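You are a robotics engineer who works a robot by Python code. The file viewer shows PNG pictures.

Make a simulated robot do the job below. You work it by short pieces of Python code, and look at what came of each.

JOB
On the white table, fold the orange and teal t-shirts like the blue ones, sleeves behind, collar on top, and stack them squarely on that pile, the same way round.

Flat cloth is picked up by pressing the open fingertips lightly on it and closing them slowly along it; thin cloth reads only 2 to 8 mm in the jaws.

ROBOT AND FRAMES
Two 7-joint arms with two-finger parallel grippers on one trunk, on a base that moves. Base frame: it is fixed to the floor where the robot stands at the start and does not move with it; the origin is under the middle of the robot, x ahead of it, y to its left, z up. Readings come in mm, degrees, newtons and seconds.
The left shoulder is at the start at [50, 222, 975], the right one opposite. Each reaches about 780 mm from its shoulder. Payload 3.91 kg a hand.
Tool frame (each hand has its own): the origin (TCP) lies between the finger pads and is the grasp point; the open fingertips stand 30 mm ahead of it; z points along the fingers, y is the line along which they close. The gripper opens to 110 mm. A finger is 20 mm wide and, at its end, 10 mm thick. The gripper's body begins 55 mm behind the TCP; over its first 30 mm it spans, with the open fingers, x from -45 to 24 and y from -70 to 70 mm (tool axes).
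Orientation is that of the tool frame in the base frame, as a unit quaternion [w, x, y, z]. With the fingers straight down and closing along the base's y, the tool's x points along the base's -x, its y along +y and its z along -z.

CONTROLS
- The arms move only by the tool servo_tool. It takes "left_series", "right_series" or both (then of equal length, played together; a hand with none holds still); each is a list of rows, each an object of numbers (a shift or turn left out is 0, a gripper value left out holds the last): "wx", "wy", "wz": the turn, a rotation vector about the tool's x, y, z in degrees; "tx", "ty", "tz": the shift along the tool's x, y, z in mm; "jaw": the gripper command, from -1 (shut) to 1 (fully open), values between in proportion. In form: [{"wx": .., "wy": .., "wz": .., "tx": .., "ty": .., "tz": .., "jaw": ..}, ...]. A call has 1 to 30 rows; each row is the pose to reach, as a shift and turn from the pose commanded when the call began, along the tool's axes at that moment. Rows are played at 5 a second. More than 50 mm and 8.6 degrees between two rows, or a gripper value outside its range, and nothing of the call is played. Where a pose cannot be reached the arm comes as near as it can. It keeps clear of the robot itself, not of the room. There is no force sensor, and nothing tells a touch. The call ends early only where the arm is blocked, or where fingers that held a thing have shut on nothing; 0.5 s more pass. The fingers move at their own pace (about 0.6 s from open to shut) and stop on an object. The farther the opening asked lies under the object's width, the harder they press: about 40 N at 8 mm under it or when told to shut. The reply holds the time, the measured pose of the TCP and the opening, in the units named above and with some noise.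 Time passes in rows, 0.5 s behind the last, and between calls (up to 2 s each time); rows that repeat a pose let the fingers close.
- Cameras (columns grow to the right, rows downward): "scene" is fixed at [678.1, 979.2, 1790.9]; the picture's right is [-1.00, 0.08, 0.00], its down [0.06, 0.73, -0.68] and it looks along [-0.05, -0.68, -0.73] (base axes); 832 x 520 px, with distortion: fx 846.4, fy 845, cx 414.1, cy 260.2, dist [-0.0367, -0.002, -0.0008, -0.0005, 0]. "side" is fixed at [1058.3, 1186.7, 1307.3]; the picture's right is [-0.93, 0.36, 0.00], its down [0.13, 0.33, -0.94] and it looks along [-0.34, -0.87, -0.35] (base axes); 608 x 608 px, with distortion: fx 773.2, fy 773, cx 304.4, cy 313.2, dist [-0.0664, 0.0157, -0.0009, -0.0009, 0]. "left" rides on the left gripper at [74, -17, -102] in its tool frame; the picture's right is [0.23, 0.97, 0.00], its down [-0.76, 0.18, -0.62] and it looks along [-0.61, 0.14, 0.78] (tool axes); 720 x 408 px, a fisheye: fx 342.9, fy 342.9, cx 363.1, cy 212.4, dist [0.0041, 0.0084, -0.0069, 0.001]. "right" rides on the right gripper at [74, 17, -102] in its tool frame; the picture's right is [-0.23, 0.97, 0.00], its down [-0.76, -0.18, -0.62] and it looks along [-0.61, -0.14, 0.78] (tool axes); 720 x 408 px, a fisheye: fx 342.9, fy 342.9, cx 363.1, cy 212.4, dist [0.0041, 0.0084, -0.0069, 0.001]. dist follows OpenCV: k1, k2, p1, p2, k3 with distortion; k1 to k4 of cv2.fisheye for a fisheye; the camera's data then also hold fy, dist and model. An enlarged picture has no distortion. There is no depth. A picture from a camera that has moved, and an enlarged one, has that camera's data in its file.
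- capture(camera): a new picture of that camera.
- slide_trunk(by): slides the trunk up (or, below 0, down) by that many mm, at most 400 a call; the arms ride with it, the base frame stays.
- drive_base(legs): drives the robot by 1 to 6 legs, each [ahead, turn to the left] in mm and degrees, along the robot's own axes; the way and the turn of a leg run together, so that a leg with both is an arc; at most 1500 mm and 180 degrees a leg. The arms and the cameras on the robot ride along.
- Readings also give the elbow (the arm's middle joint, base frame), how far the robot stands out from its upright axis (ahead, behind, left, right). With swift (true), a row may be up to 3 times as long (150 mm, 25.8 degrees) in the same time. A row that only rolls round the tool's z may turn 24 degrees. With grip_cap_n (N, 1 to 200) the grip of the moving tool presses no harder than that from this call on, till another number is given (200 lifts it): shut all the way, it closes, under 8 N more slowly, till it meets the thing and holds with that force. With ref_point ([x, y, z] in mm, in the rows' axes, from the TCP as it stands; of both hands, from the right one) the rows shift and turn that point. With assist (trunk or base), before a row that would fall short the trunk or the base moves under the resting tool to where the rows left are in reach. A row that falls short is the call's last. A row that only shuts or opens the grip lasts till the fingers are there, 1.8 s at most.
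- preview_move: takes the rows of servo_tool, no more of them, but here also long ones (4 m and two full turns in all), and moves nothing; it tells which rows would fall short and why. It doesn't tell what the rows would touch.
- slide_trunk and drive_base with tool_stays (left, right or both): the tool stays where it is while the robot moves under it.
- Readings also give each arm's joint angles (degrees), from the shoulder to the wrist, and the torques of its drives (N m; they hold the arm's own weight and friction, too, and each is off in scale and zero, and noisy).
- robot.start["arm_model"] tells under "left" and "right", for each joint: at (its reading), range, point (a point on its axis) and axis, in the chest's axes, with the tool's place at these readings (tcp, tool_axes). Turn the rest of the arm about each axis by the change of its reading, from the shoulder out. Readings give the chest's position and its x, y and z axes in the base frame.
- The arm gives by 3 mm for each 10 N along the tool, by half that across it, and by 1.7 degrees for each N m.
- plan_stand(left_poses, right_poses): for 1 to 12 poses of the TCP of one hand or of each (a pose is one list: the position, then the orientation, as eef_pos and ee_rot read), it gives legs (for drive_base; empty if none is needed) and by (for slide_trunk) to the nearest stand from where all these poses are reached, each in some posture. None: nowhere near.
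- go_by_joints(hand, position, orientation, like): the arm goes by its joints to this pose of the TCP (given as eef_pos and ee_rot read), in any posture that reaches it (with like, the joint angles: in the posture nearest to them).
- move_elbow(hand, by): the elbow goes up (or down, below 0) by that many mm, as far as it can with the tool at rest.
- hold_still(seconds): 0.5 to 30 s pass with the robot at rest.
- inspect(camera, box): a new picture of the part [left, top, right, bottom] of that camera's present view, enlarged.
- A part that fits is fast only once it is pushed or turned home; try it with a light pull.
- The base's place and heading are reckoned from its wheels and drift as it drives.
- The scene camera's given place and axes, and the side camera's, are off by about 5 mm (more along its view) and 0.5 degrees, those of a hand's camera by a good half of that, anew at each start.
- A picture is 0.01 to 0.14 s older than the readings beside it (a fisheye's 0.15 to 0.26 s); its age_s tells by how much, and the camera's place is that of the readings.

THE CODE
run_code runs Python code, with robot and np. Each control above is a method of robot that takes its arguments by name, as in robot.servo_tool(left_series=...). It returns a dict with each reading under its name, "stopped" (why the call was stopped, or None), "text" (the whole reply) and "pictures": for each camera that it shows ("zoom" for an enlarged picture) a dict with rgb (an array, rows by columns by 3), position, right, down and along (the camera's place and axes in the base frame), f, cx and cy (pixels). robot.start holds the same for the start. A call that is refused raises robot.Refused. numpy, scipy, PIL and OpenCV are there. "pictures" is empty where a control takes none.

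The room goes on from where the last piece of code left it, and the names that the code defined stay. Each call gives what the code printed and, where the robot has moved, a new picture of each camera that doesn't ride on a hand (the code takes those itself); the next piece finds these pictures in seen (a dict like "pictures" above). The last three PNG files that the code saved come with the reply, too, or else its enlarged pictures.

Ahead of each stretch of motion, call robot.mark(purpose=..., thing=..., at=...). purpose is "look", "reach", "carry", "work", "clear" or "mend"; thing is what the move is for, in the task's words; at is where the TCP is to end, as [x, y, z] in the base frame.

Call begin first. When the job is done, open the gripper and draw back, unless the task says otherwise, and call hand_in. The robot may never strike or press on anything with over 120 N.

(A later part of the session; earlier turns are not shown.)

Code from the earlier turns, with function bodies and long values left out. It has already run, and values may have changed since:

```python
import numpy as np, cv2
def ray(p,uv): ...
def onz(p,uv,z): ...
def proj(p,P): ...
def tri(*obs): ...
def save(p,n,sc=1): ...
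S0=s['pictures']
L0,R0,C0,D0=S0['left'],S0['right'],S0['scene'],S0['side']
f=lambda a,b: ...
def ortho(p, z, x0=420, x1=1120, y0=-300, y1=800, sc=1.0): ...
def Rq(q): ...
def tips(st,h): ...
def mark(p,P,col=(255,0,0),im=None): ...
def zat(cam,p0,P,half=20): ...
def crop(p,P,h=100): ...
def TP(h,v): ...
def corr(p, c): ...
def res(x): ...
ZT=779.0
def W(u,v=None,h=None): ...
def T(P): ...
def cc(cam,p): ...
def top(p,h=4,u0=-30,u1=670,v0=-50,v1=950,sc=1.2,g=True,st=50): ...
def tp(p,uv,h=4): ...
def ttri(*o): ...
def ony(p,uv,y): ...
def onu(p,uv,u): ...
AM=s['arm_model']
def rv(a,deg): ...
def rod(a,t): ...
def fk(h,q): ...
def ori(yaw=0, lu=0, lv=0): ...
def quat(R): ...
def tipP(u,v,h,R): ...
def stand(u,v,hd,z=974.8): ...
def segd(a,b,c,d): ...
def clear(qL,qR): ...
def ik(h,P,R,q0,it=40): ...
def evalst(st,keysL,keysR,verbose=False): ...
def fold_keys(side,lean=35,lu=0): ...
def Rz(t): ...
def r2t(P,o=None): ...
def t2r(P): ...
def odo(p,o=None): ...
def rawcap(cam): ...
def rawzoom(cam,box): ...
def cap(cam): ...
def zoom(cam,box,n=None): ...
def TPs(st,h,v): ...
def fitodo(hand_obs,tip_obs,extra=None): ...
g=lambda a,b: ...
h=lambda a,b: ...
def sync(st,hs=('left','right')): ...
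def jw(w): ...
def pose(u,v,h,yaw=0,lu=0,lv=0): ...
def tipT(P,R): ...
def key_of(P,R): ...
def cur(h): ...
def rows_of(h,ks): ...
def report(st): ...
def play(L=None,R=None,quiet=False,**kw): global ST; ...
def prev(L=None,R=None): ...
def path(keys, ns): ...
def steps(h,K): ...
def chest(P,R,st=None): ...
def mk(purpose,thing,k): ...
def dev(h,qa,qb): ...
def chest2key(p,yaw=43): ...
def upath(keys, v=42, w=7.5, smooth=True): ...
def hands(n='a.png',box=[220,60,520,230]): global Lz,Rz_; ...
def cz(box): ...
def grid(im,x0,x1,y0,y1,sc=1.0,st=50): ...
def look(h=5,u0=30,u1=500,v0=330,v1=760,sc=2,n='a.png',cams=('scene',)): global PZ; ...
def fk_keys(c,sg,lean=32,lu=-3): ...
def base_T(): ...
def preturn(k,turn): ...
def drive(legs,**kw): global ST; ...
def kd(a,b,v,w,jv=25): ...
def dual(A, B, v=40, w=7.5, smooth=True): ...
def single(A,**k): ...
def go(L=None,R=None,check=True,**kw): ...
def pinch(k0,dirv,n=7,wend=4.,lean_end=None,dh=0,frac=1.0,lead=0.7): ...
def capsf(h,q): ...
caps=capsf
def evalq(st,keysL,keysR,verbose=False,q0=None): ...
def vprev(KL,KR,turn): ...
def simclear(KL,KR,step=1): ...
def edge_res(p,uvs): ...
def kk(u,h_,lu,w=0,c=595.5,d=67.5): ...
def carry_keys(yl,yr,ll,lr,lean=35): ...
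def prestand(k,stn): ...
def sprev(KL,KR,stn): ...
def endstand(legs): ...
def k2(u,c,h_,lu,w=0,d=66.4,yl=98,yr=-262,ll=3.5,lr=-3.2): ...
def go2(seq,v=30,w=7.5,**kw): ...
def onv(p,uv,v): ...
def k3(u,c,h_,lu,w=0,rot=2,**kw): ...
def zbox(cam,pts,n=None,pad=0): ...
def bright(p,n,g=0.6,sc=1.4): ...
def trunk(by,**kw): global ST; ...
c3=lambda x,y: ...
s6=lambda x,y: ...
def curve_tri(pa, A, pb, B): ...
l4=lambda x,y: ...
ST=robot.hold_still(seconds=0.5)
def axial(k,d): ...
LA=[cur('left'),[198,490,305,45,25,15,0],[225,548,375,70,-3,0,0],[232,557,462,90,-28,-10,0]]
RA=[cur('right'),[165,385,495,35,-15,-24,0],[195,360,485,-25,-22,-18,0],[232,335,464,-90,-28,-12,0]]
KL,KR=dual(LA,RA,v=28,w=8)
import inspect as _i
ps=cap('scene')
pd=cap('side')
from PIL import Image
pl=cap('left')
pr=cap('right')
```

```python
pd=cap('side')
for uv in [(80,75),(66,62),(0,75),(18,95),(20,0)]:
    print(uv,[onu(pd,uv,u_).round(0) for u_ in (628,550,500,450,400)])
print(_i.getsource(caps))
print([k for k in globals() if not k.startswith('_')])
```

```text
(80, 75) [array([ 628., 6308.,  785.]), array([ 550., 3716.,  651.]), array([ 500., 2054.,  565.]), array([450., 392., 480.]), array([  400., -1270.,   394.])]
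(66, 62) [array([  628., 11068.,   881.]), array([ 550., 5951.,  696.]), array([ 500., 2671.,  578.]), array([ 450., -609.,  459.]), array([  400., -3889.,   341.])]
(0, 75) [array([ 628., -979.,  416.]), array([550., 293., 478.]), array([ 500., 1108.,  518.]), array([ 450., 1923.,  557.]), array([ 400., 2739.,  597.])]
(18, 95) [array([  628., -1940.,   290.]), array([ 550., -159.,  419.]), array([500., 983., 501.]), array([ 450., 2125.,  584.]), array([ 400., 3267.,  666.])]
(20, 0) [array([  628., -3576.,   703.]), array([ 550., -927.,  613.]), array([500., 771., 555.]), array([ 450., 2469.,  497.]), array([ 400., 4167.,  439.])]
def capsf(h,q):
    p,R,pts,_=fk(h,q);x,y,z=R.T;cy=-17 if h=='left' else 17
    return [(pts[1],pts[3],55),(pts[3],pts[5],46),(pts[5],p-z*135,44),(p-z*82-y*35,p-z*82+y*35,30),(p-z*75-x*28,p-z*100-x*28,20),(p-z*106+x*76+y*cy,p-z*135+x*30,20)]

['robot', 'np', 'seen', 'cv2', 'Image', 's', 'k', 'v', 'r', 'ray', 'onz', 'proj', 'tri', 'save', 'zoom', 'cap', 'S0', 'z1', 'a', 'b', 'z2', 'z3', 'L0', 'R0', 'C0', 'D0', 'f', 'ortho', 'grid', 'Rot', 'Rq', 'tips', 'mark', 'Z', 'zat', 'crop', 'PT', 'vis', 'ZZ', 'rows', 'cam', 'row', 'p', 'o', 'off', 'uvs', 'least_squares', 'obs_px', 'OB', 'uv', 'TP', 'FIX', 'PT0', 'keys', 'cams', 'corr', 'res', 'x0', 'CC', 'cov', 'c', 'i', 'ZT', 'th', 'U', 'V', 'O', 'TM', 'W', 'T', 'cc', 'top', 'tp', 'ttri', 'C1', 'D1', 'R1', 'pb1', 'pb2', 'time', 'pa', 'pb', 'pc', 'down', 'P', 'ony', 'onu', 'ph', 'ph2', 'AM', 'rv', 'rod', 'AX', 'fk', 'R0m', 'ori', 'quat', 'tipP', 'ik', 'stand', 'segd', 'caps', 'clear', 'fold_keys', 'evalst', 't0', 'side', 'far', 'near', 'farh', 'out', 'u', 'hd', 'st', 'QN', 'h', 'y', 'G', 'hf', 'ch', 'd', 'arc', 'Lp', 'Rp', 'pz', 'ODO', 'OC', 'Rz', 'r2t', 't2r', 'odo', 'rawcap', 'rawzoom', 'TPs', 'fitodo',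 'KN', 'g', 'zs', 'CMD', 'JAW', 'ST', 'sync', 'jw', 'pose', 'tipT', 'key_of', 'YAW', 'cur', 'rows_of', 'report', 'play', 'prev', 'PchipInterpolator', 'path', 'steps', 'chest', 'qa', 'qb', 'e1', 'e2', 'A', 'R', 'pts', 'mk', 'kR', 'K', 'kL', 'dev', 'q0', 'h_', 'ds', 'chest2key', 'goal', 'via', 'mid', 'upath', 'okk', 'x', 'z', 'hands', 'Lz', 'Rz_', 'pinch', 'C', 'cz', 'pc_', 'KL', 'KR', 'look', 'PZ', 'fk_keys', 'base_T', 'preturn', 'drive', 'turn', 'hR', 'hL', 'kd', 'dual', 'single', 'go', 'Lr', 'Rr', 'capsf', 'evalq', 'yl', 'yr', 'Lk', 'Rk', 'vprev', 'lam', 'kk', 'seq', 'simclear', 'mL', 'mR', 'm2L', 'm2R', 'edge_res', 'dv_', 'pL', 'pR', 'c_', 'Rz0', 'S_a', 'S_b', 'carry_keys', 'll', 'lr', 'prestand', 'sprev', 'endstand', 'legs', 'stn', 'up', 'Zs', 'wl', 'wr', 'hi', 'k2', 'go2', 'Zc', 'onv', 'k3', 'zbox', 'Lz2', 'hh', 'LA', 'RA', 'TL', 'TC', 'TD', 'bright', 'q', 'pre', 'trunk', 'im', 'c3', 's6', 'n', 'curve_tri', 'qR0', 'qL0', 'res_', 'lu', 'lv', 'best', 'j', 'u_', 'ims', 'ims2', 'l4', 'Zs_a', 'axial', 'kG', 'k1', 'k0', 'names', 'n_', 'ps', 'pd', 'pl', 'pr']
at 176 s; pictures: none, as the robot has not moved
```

```python
vs_=np.arange(-800,901,100)
cand=[W(*onv(pd,(80,75),v_)) for v_ in vs_]
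for nm,p_ in (('L',pl),('R',pr),('S',ps)):
    print(nm,T(p_['position']).round(0),[(int(v_),tuple(np.round(x_).astype(int).tolist())) for v_,x_ in zip(vs_,proj(p_,cand))])
print([tuple(T(x_).round(0)) for x_ in cand[::4]])
zoom('side',[0,0,150,150],'b.png')
print(type(S0),type(L0))
try:
    save(np.vstack([L0['rgb'],R0['rgb']]),'a.png',1.5)
except Exception as e: print(e)
```

```text
L [183. 460. 578.] [(-800, (447, -530)), (-700, (434, -525)), (-600, (419, -518)), (-500, (403, -510)), (-400, (384, -501)), (-300, (361, -489)), (-200, (336, -475)), (-100, (305, -456)), (0, (269, -431)), (100, (227, -395)), (200, (179, -343)), (300, (131, -264)), (400, (97, -149)), (500, (90, -16)), (600, (105, 101)), (700, (128, 188)), (800, (149, 247)), (900, (166, 288))]
R [181. 376. 600.] [(-800, (509, 498)), (-700, (513, 490)), (-600, (518, 482)), (-500, (523, 471)), (-400, (530, 458)), (-300, (538, 442)), (-200, (548, 420)), (-100, (560, 392)), (0, (574, 353)), (100, (591, 297)), (200, (607, 219)), (300, (617, 111)), (400, (609, -16)), (500, (580, -135)), (600, (539, -226)), (700, (497, -287)), (800, (460, -326)), (900, (430, -353))]
S [ 116. 1184. 1014.] [(-800, (269, -232)), (-700, (262, -219)), (-600, (254, -204)), (-500, (245, -188)), (-400, (236, -171)), (-300, (225, -152)), (-200, (214, -131)), (-100, (201, -107)), (0, (186, -80)), (100, (170, -50)), (200, (152, -16)), (300, (131, 23)), (400, (107, 68)), (500, (79, 121)), (600, (45, 183)), (700, (6, 258)), (800, (-42, 350)), (900, (-100, 464))]
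[(np.float64(414.0), np.float64(-800.0), np.float64(418.0)), (np.float64(426.0), np.float64(-400.0), np.float64(439.0)), (np.float64(438.0), np.float64(-0.0), np.float64(459.0)), (np.float64(450.0), np.float64(400.0), np.float64(480.0)), (np.float64(462.0), np.float64(800.0), np.float64(501.0))]
<class 'dict'> <class 'dict'>
at 176 s; pictures: b.png, a.png
```

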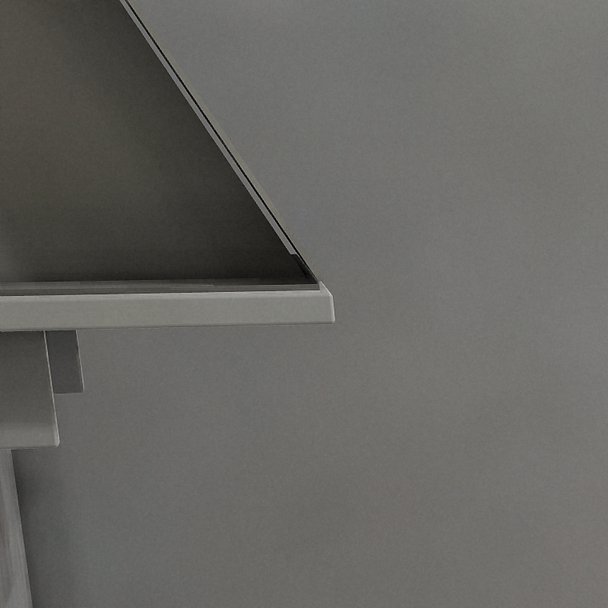

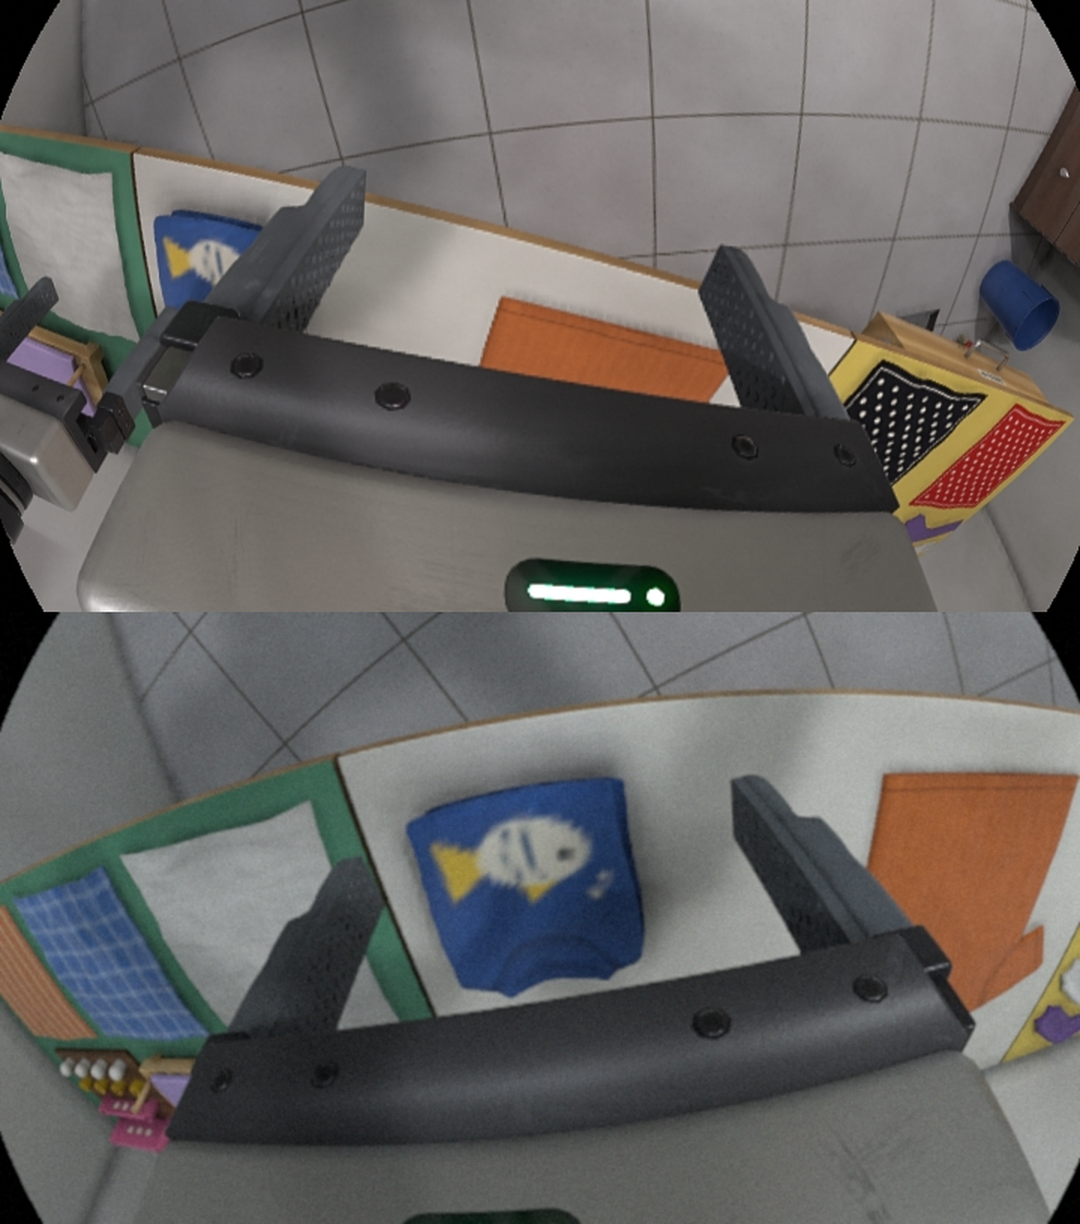

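```python
def fkt(c,sg,lean=32,lu=-3,uf=325,un=80,cuff=205,hem=133):
    far=[(uf,c-sg*cuff,0,0,lu,-4*sg),(uf,c-sg*(cuff-22),0,0,lu,-2*sg),(uf,c-sg*95,88,0,lu,15*sg),(uf,c+sg*8,20,0,lu,lean*sg)]
    near=[(un,c-sg*hem,0,0,0,-4*sg),(un,c-sg*(hem-17),0,0,0,-2*sg),(un,c-sg*88,38,0,0,15*sg),(un,c-sg*60,17,0,0,lean*sg)]
    return far,near
for z_ in (974.8,1184.7):
  for c_ in (445,490):
    for sg in (-1,1):
        far,near=fkt(c_,sg)
        print(z_,c_,sg,[(hd_,evalq((-178.2,282.5,hd_,z_),near,far)) for hd_ in (15,25,35,45,55,65)])
```

```text
974.8 445 -1 [(15, (115, 102, 87, 27)), (25, (47, 87, 97, 20)), (35, (38, 88, 101, 22)), (45, (0, 73, 92, 8)), (55, (0, 97, 69, 50)), (65, (25, 80, 58, 68))]
974.8 445 1 [(15, (35, 85, 51, 29)), (25, (1, 62, 41, 19)), (35, (0, 91, 29, 51)), (45, (20, 71, 22, 68)), (55, (72, 64, 26, 82)), (65, (124, 51, 22, 89))]
974.8 490 -1 [(15, (152, 102, 97, 25)), (25, (84, 86, 115, 21)), (35, (77, 81, 126, 22)), (45, (37, 83, 123, 22)), (55, (0, 87, 106, 13)), (65, (0, 102, 80, 50))]
974.8 490 1 [(15, (78, 98, 61, 26)), (25, (22, 77, 59, 21)), (35, (0, 79, 51, 20)), (45, (0, 93, 39, 52)), (55, (22, 77, 34, 69)), (65, (80, 76, 38, 83))]
1184.7 445 -1 [(15, (133, 95, 139, 25)), (25, (68, 66, 139, 17)), (35, (67, 64, 139, 22)), (45, (107, 74, 134, 5)), (55, (0, 102, 123, 28)), (65, (2, 102, 87, 53))]
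1184.7 445 1 [(15, (61, 87, 104, 23)), (25, (17, 74, 103, 13)), (35, (0, 94, 103, 23)), (45, (0, 98, 91, 52)), (55, (49, 98, 50, 68)), (65, (26, 98, 21, 75))]
1184.7 490 -1 [(15, (181, 103, 157, 23)), (25, (93, 61, 157, 19)), (35, (105, 59, 158, 22)), (45, (67, 65, 155, 22)), (55, (113, 77, 147, 5)), (65, (35, 102, 127, 28))]
1184.7 490 1 [(15, (96, 88, 109, 23)), (25, (95, 98, 110, 5)), (35, (27, 89, 111, 22)), (45, (0, 98, 113, 26)), (55, (0, 98, 90, 53)), (65, (59, 98, 48, 68))]
at 176 s; pictures: none, as the robot has not moved
```

```python
print(robot.start['text'][:1500])
za=zoom('right',[0,60,220,340]);zb=zoom('left',[560,0,720,160]);zc=zoom('scene',[460,280,760,520])
bright(za,'a.png');bright(zb,'b.png');bright(zc,'c.png')
print(ZT)
```

```text
time_s: 0.0
left_eef_pos: [328.8, 233.6, 1115.1]
left_ee_rot: [0.0, 0.0, 1.0, 0.0]
left_gripper_width: 110.1
left_joint angles: [-11.8, 141.0, 48.3, 93.0, -35.9, 106.5, -140.3]
left_joint torques: [5.82, 3.29, 3.01, -4.19, 0.02, -0.05, 0.03]
left_elbow: [112.0, 398.0, 1208.0]
right_eef_pos: [464.9, -26.7, 1049.0]
right_ee_rot: [0.0, 0.0, 1.0, 0.0]
right_gripper_width: 110.1
right_joint angles: [135.7, 4.3, -115.9, 59.1, -41.2, 98.4, -132.4]
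right_joint torques: [9.29, 1.82, 2.86, -6.22, 0.11, 0.05, -0.01]
right_elbow: [265.0, -227.0, 1182.0]
trunk travel left (down, up): [-217.0, 266.0]
robot x, y, heading: [2.4, -1.1, -0.1]
stands out: [510.0, 290.0, 470.0, 300.0]
chest position: [0.0, 0.0, 974.8]
chest axes: [[1.0, 0.0, 0.0], [0.0, 1.0, 0.0], [0.0, 0.0, 1.0]]
779.0
at 176 s; pictures: a.png, b.png, c.png
```

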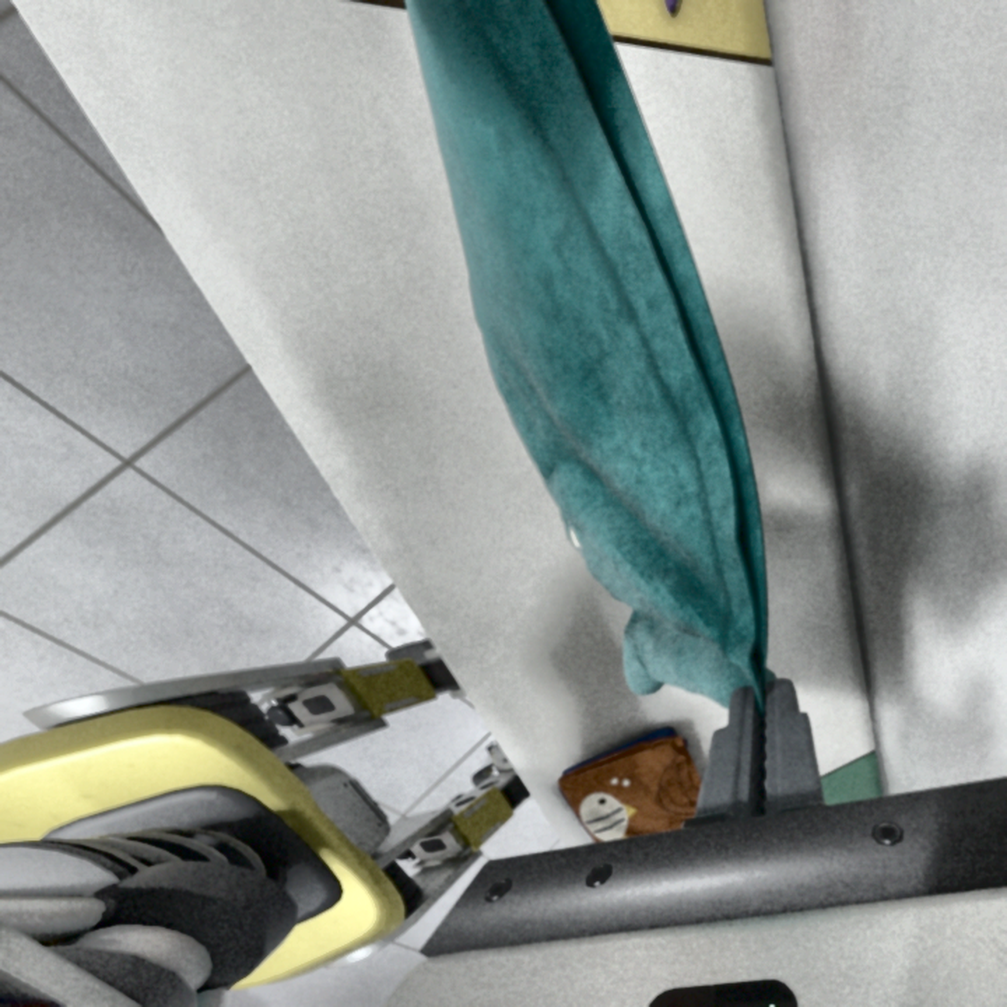

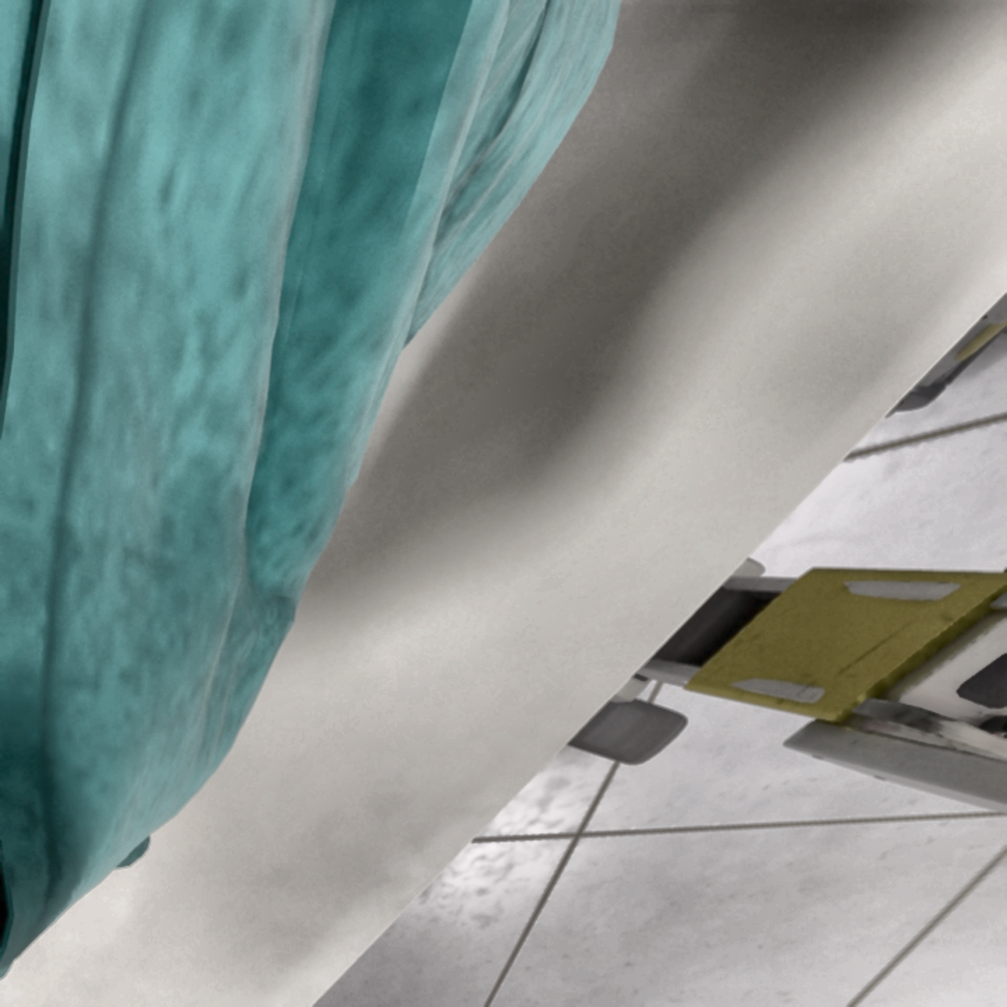

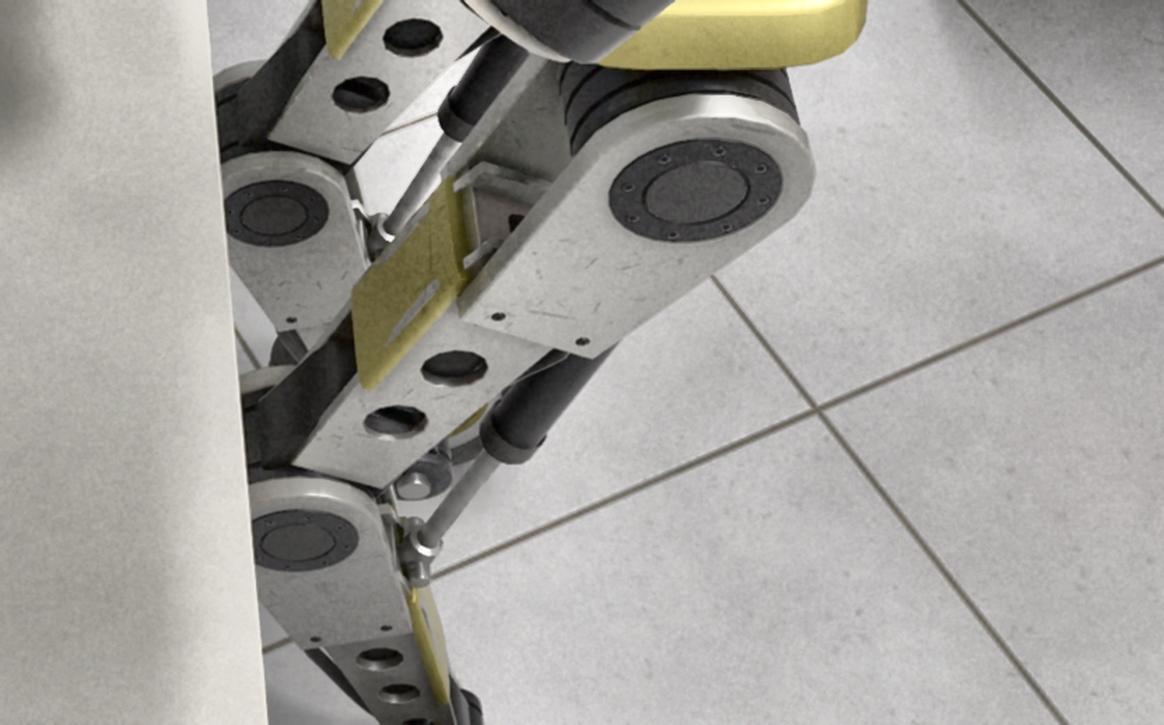

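```python
def kt(u,h_,lu,w=0,c=455,d=112.5,ll=-10,lr=-12): return [u,c+d,h_,90,lu,ll,w],[u,c-d,h_,-90,lu,lr,w]
seqA=[kt(380,440,-34,lr=-16),kt(478,405,-40,lr=-20)]
KL,KR=dual([cur('left')]+[a_ for a_,b_ in seqA],[cur('right')]+[b_ for a_,b_ in seqA],v=32)
print(len(KL),simclear(KL,KR,2));prev(KL,KR)
seqB=[kt(440,368,-40,lr=-19),kt(335,295,-38,lr=-16),kt(228,200,-36,lr=-13,ll=-6),kt(140,100,-34,lr=-9,ll=-3),kt(90,35,-32,lr=-6,ll=0),kt(74,14,-32,lr=-5,ll=0)]
KL2,KR2=dual([seqA[-1][0]]+[a_ for a_,b_ in seqB],[seqA[-1][1]]+[b_ for a_,b_ in seqB],v=36)
print(len(KL2),simclear(np.vstack([KL,KL2]),np.vstack([KR,KR2]),2));prev(np.vstack([KL,KL2])[::-2][::-1],np.vstack([KR,KR2])[::-2][::-1])
for sg in (-1,1):
    far,near=fkt(455,sg)
    print(sg,[(hd_,evalq((-192,280,hd_),near,far)) for hd_ in (25,30,35,40,45,50,55,60)])
```

```text
9 [(44, 192, 0), (50, 194, 0), (55, 191, 0), (61, 188, 0), (66, 186, 0)]
every row is in reach
17 [(44, 192, 0), (50, 194, 0), (55, 191, 0), (61, 188, 0), (66, 186, 0), (63, 192, 0), (59, 196, 0), (55, 186, 0), (54, 151, 0), (57, 108, 9), (69, 81, 28), (71, 42, 32), (54, 15, 12)]
left hand would fall short: row 10, 11, 12, 13 (row 10: joint 4 at its end (1 is at the shoulder); short by 31.0 mm and 1.0 degrees; another posture of the arm reaches the last pose; with assist the robot looks for a place from which the rows are in reach)
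-1 [(25, (65, 75, 114, 19)), (30, (86, 94, 117, 22)), (35, (53, 74, 119, 22)), (40, (36, 83, 119, 22)), (45, (17, 89, 110, 22)), (50, (0, 85, 100, 17)), (55, (0, 102, 87, 39)), (60, (1, 94, 74, 51))]
1 [(25, (37, 55, 58, 5)), (30, (0, 61, 51, 18)), (35, (0, 98, 45, 39)), (40, (0, 89, 36, 51)), (45, (14, 79, 32, 61)), (50, (39, 79, 39, 69)), (55, (44, 75, 31, 76)), (60, (98, 71, 40, 82))]
at 176 s; pictures: scene, side
```

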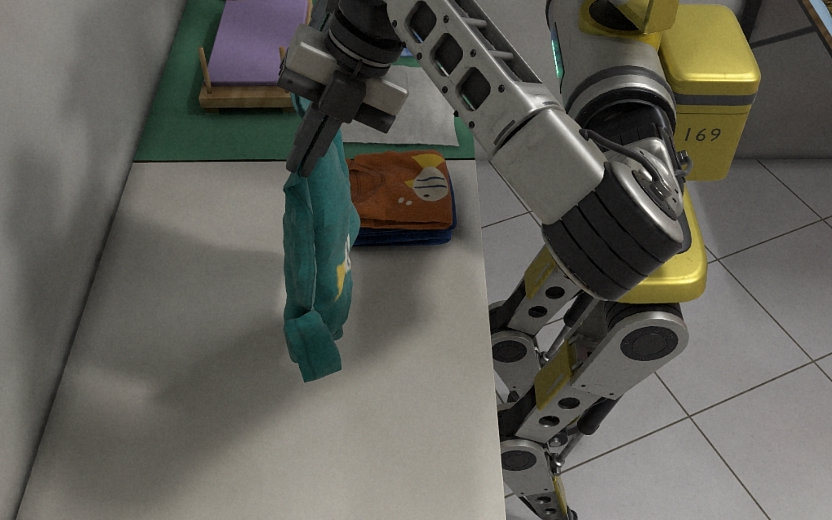

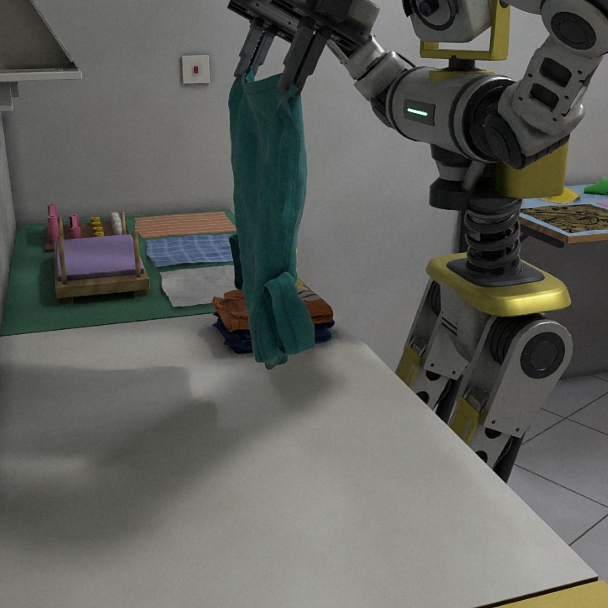

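```python
qL=np.array(ST['left_joint angles']);print(AM['left']['range'])
p_,R_,pts_,_=fk('left',qL);print(np.linalg.norm(pts_[5]-pts_[1]),np.linalg.norm(p_-pts_[5])+30)
for q4 in (110,120,130,135,140):
    q_=qL.copy();q_[3]=q4;p_,R_,pts_,_=fk('left',q_);print(q4,np.linalg.norm(pts_[5]-pts_[1]).round())
def trial(ue,lu,ll,c=455):
    sq=[kt(478,405,-40,lr=-20,c=c),kt(440,368,-40,lr=-19,c=c),kt(335+(ue-74),295,-38,lr=-16,ll=-5,c=c),kt(228+(ue-74),200,(-36+lu)/2,lr=-13,ll=ll/2,c=c),kt(140+(ue-74),100,lu,lr=-9,ll=ll,c=c),kt(90+(ue-74),35,lu,lr=-6,ll=ll,c=c),kt(ue,14,lu,lr=-5,ll=ll,c=c)]
    t_=robot.preview_move(left_series=rows_of('left',[a_ for a_,b_ in sq]),right_series=rows_of('right',[b_ for a_,b_ in sq]))['text']
    return t_[:170]
for ue in (80,105):
    for lu_,ll_ in ((-25,10),(-25,20),(-15,10),(-15,18),(-8,10)):
        print(ue,lu_,ll_,trial(ue,lu_,ll_))
```

```text
[[-66.0, 170.0], [-23.0, 147.0], [-147.0, 147.0], [2.0, 144.0], [-164.0, 164.0], [-115.0, 115.0], [-172.0, 172.0]]
353.3209329513868 220.00009023273327
110 369.0
120 327.0
130 284.0
135 261.0
140 238.0
80 -25 10 left hand would fall short: row 7 (row 7: joint 3, 5 at its end (1 is at the shoulder); short by 14.0 mm and 0.0 degrees; another posture of the arm reaches the last pose
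80 -25 20 every row is in reach
80 -15 10 every row is in reach
80 -15 18 every row is in reach
80 -8 10 every row is in reach
105 -25 10 every row is in reach
105 -25 20 every row is in reach
105 -15 10 every row is in reach
105 -15 18 every row is in reach
105 -8 10 every row is in reach
at 176 s; pictures: scene, side
```

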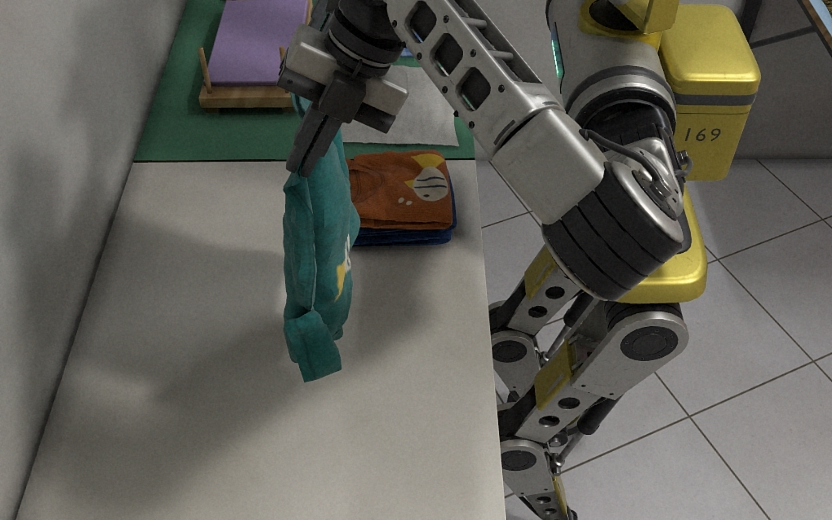

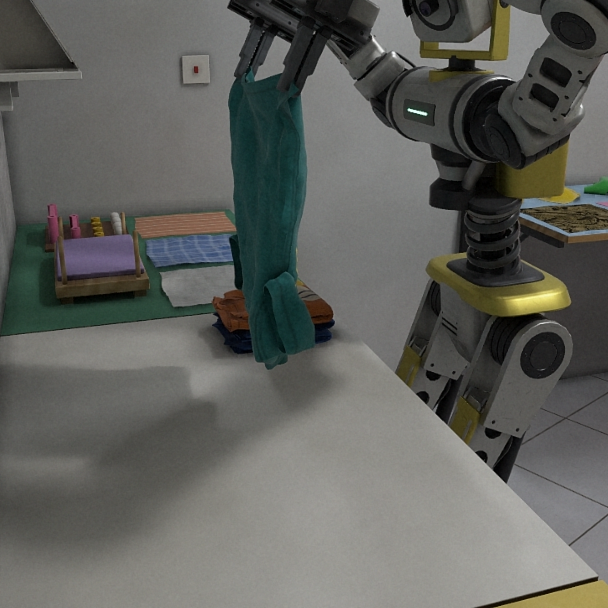

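```python
seqA=[kt(380,445,-34,lr=-16),kt(500,412,-41,lr=-21)]
KL,KR=dual([cur('left')]+[a_ for a_,b_ in seqA],[cur('right')]+[b_ for a_,b_ in seqA],v=27)
mk('carry','teal t-shirt',seqA[-1][0])
ok=go(L=KL,R=KR)
if ok:
    zbox('side',[(380,250,0),(600,700,0),(380,700,430),(600,250,430)],'a.png',10)
    pl=cap('left');pr=cap('right');save(np.vstack([pl['rgb'],pr['rgb']]),'b.png',1.5)
```

```text
left tip [500.2 567.4 413.7  90.1 -41.4 -10. ] w 2.6 err [ 0.1 -0.1  1.6] q [124, 35, -117, 68, -93, 64, -56] tq [12.88, -3.76, 5.02, -3.1, -0.43, -0.58, 0.01]
right tip [499.5 343.4 412.7 -89.8 -40.9 -21.2] w 2.9 err [-0.4  0.8  0.7] q [113, -3, -102, 43, -80, 54, -43] tq [12.09, 1.86, 3.02, -4.23, -0.22, -0.87, 0.03]
t 178.3 chest [-178.3  282.6  405. ] stopped None
at 179 s; pictures: scene, side, a.png, b.png
```

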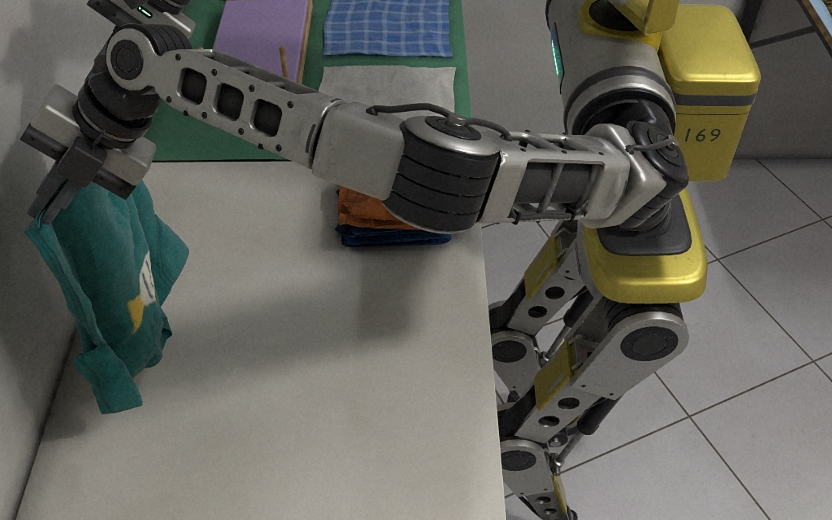

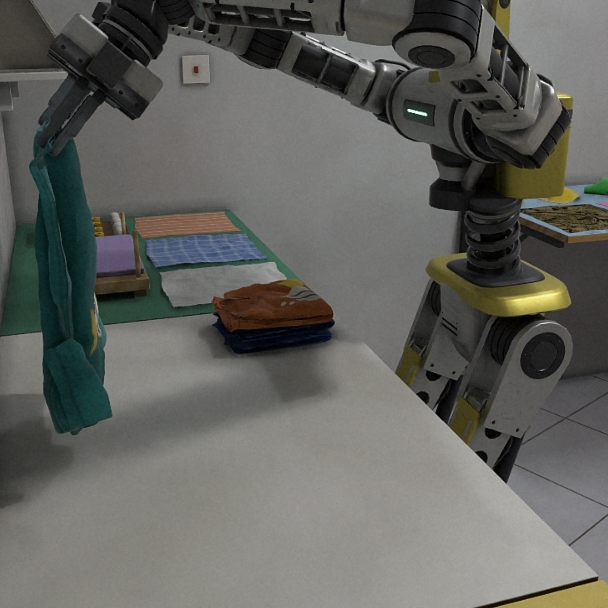

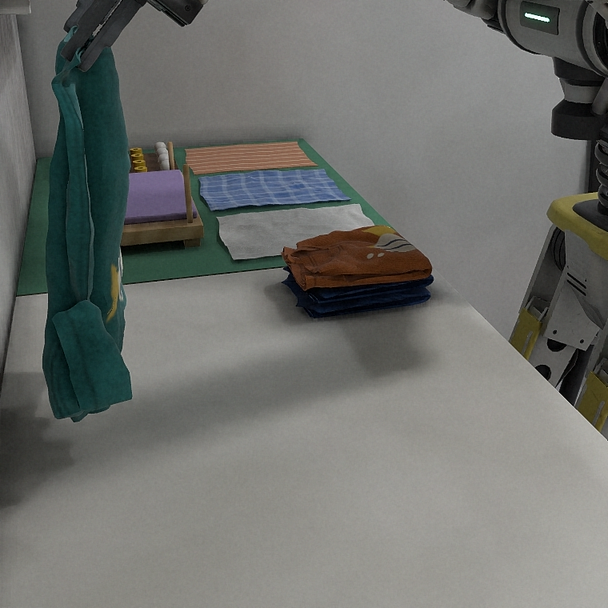

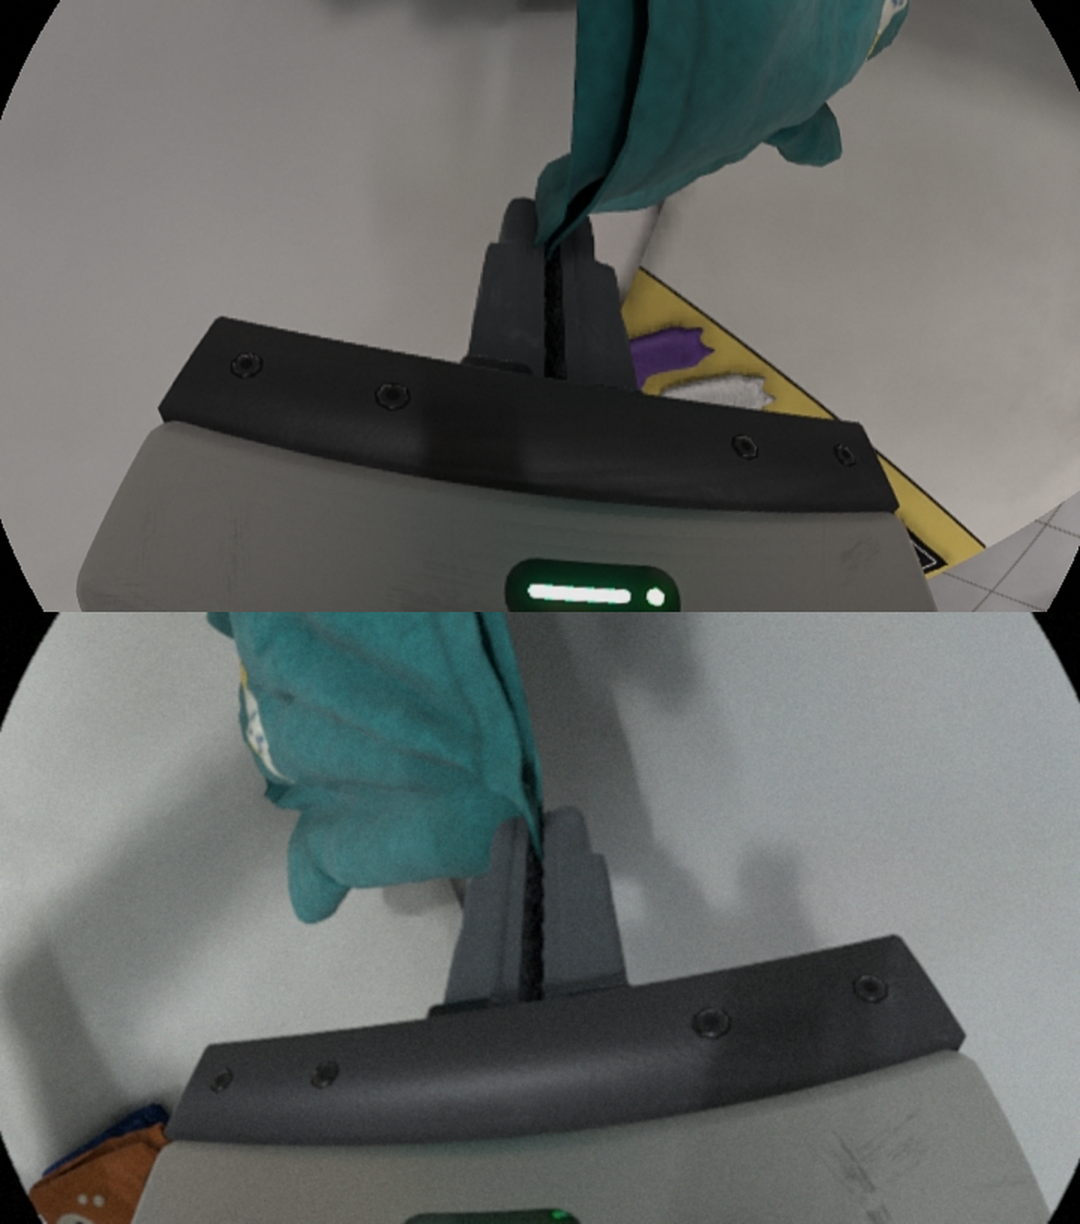

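```python
zs=zoom('scene',[20,170,260,430]);zr=zoom('right',[110,0,370,240]);zl=zoom('left',[340,0,620,200])
bright(zs,'a.png');bright(zr,'b.png');bright(zl,'c.png');print(zs['rgb'].shape,zr['rgb'].shape,zl['rgb'].shape)
```

```text
(518, 832, 3) (720, 720, 3) (720, 720, 3)
at 181 s; pictures: a.png, b.png, c.png
```

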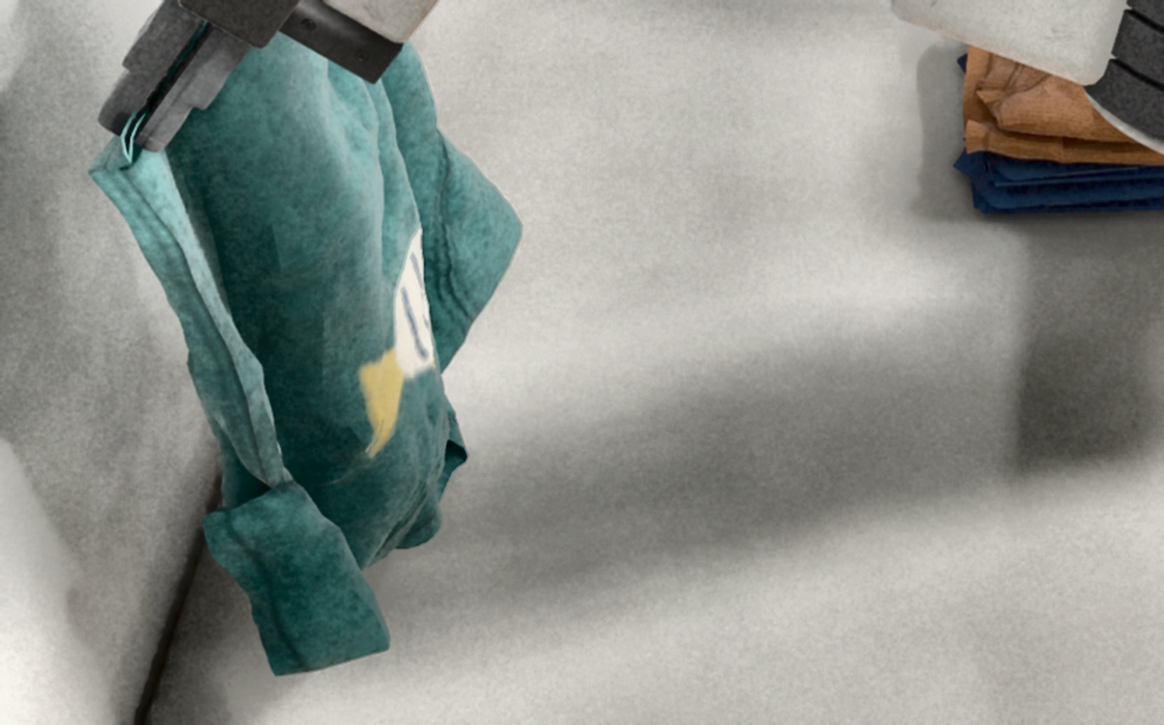

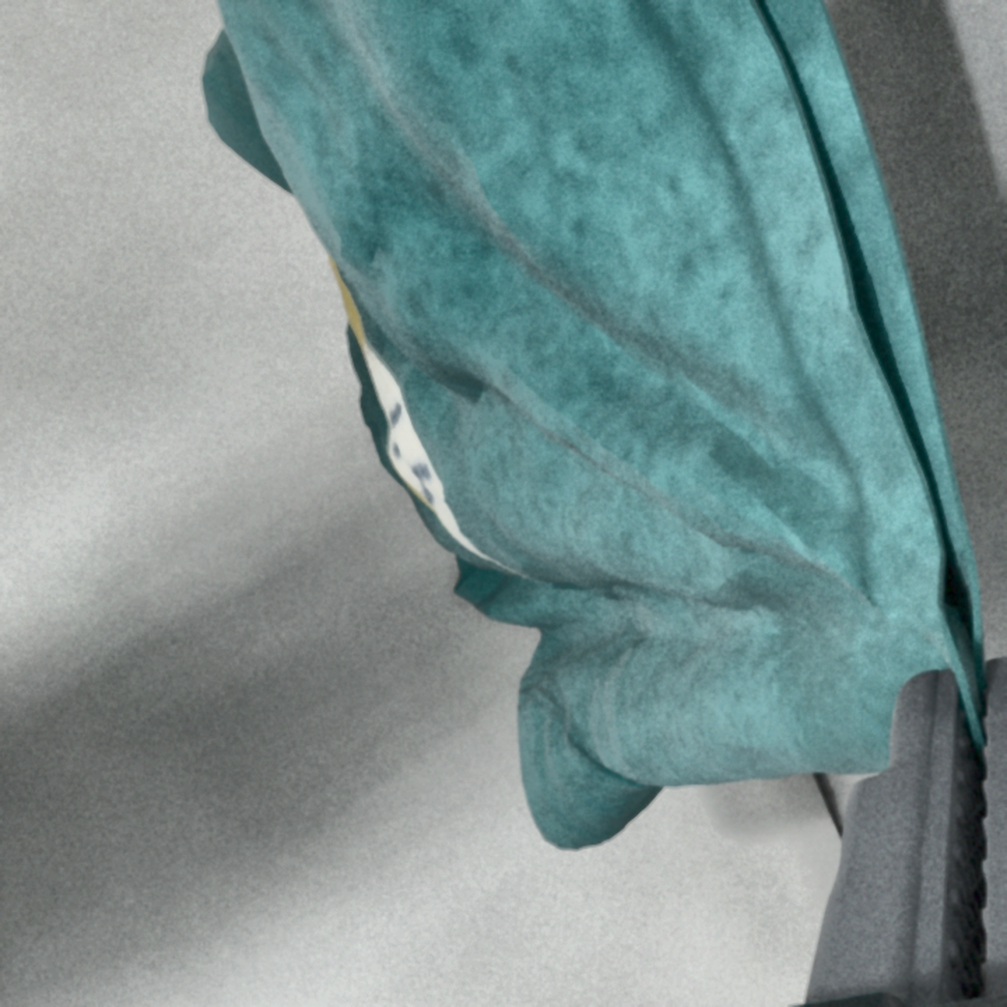

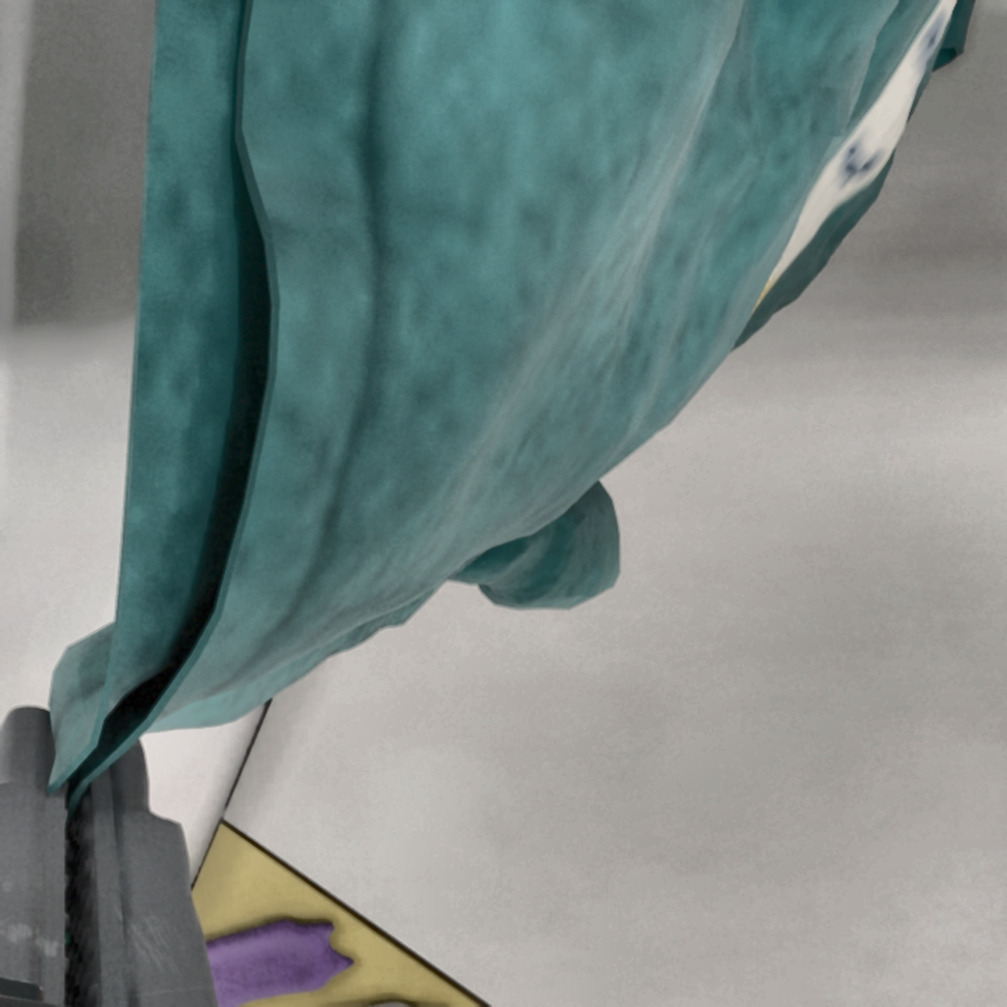

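```python
print(onv(cap('side'),(77,435),455))
seqB=[kt(468,380,-40,lr=-20),kt(358,295,-37,lr=-16,ll=-5),kt(240,200,-30,lr=-13,ll=4),kt(152,100,-24,lr=-9,ll=11),kt(104,36,-24,lr=-6,ll=12),kt(88,14,-24,lr=-5,ll=12)]
KL,KR=dual([cur('left')]+[a_ for a_,b_ in seqB],[cur('right')]+[b_ for a_,b_ in seqB],v=[30,36,36,34,28,20])
print(len(KL),simclear(KL,KR,3))
mk('carry','teal t-shirt',seqB[-1][0])
ok=go(L=KL,R=KR)
if ok:
    look(5,30,530,200,720,2,'a.png',('scene',))
    zbox('side',[(30,200,0),(530,720,0),(30,720,0),(530,200,60)],'b.png',10)
    pl=cap('left');pr=cap('right');save(np.vstack([pl['rgb'],pr['rgb']]),'c.png',1.5)
```

```text
[502.9 455.   18.2]
19 [(67, 185, 0), (63, 193, 0), (65, 187, 0), (75, 147, 0), (82, 110, 0), (80, 68, 0), (77, 42, 2)]
left tip [ 89.2 567.7  14.7  90.  -24.2  12.1] w 2.6 err [1.2 0.2 0.6] q [88, 94, -145, 136, -164, 34, -11] tq [1.4, -1.01, 2.6, 2.77, -0.07, -0.36, 0.02]
right tip [ 87.2 341.9  15.4 -89.7 -23.9  -5.1] w 2.9 err [-0.8 -0.6  1.4] q [81, -10, -126, 114, -136, 77, 48] tq [7.48, -1.32, 4.07, 1.15, -0.16, 0.19, 0.0]
t 186.5 chest [-178.1  282.5  405.4] stopped None
at 187 s; pictures: scene, side, a.png, b.png, c.png
```

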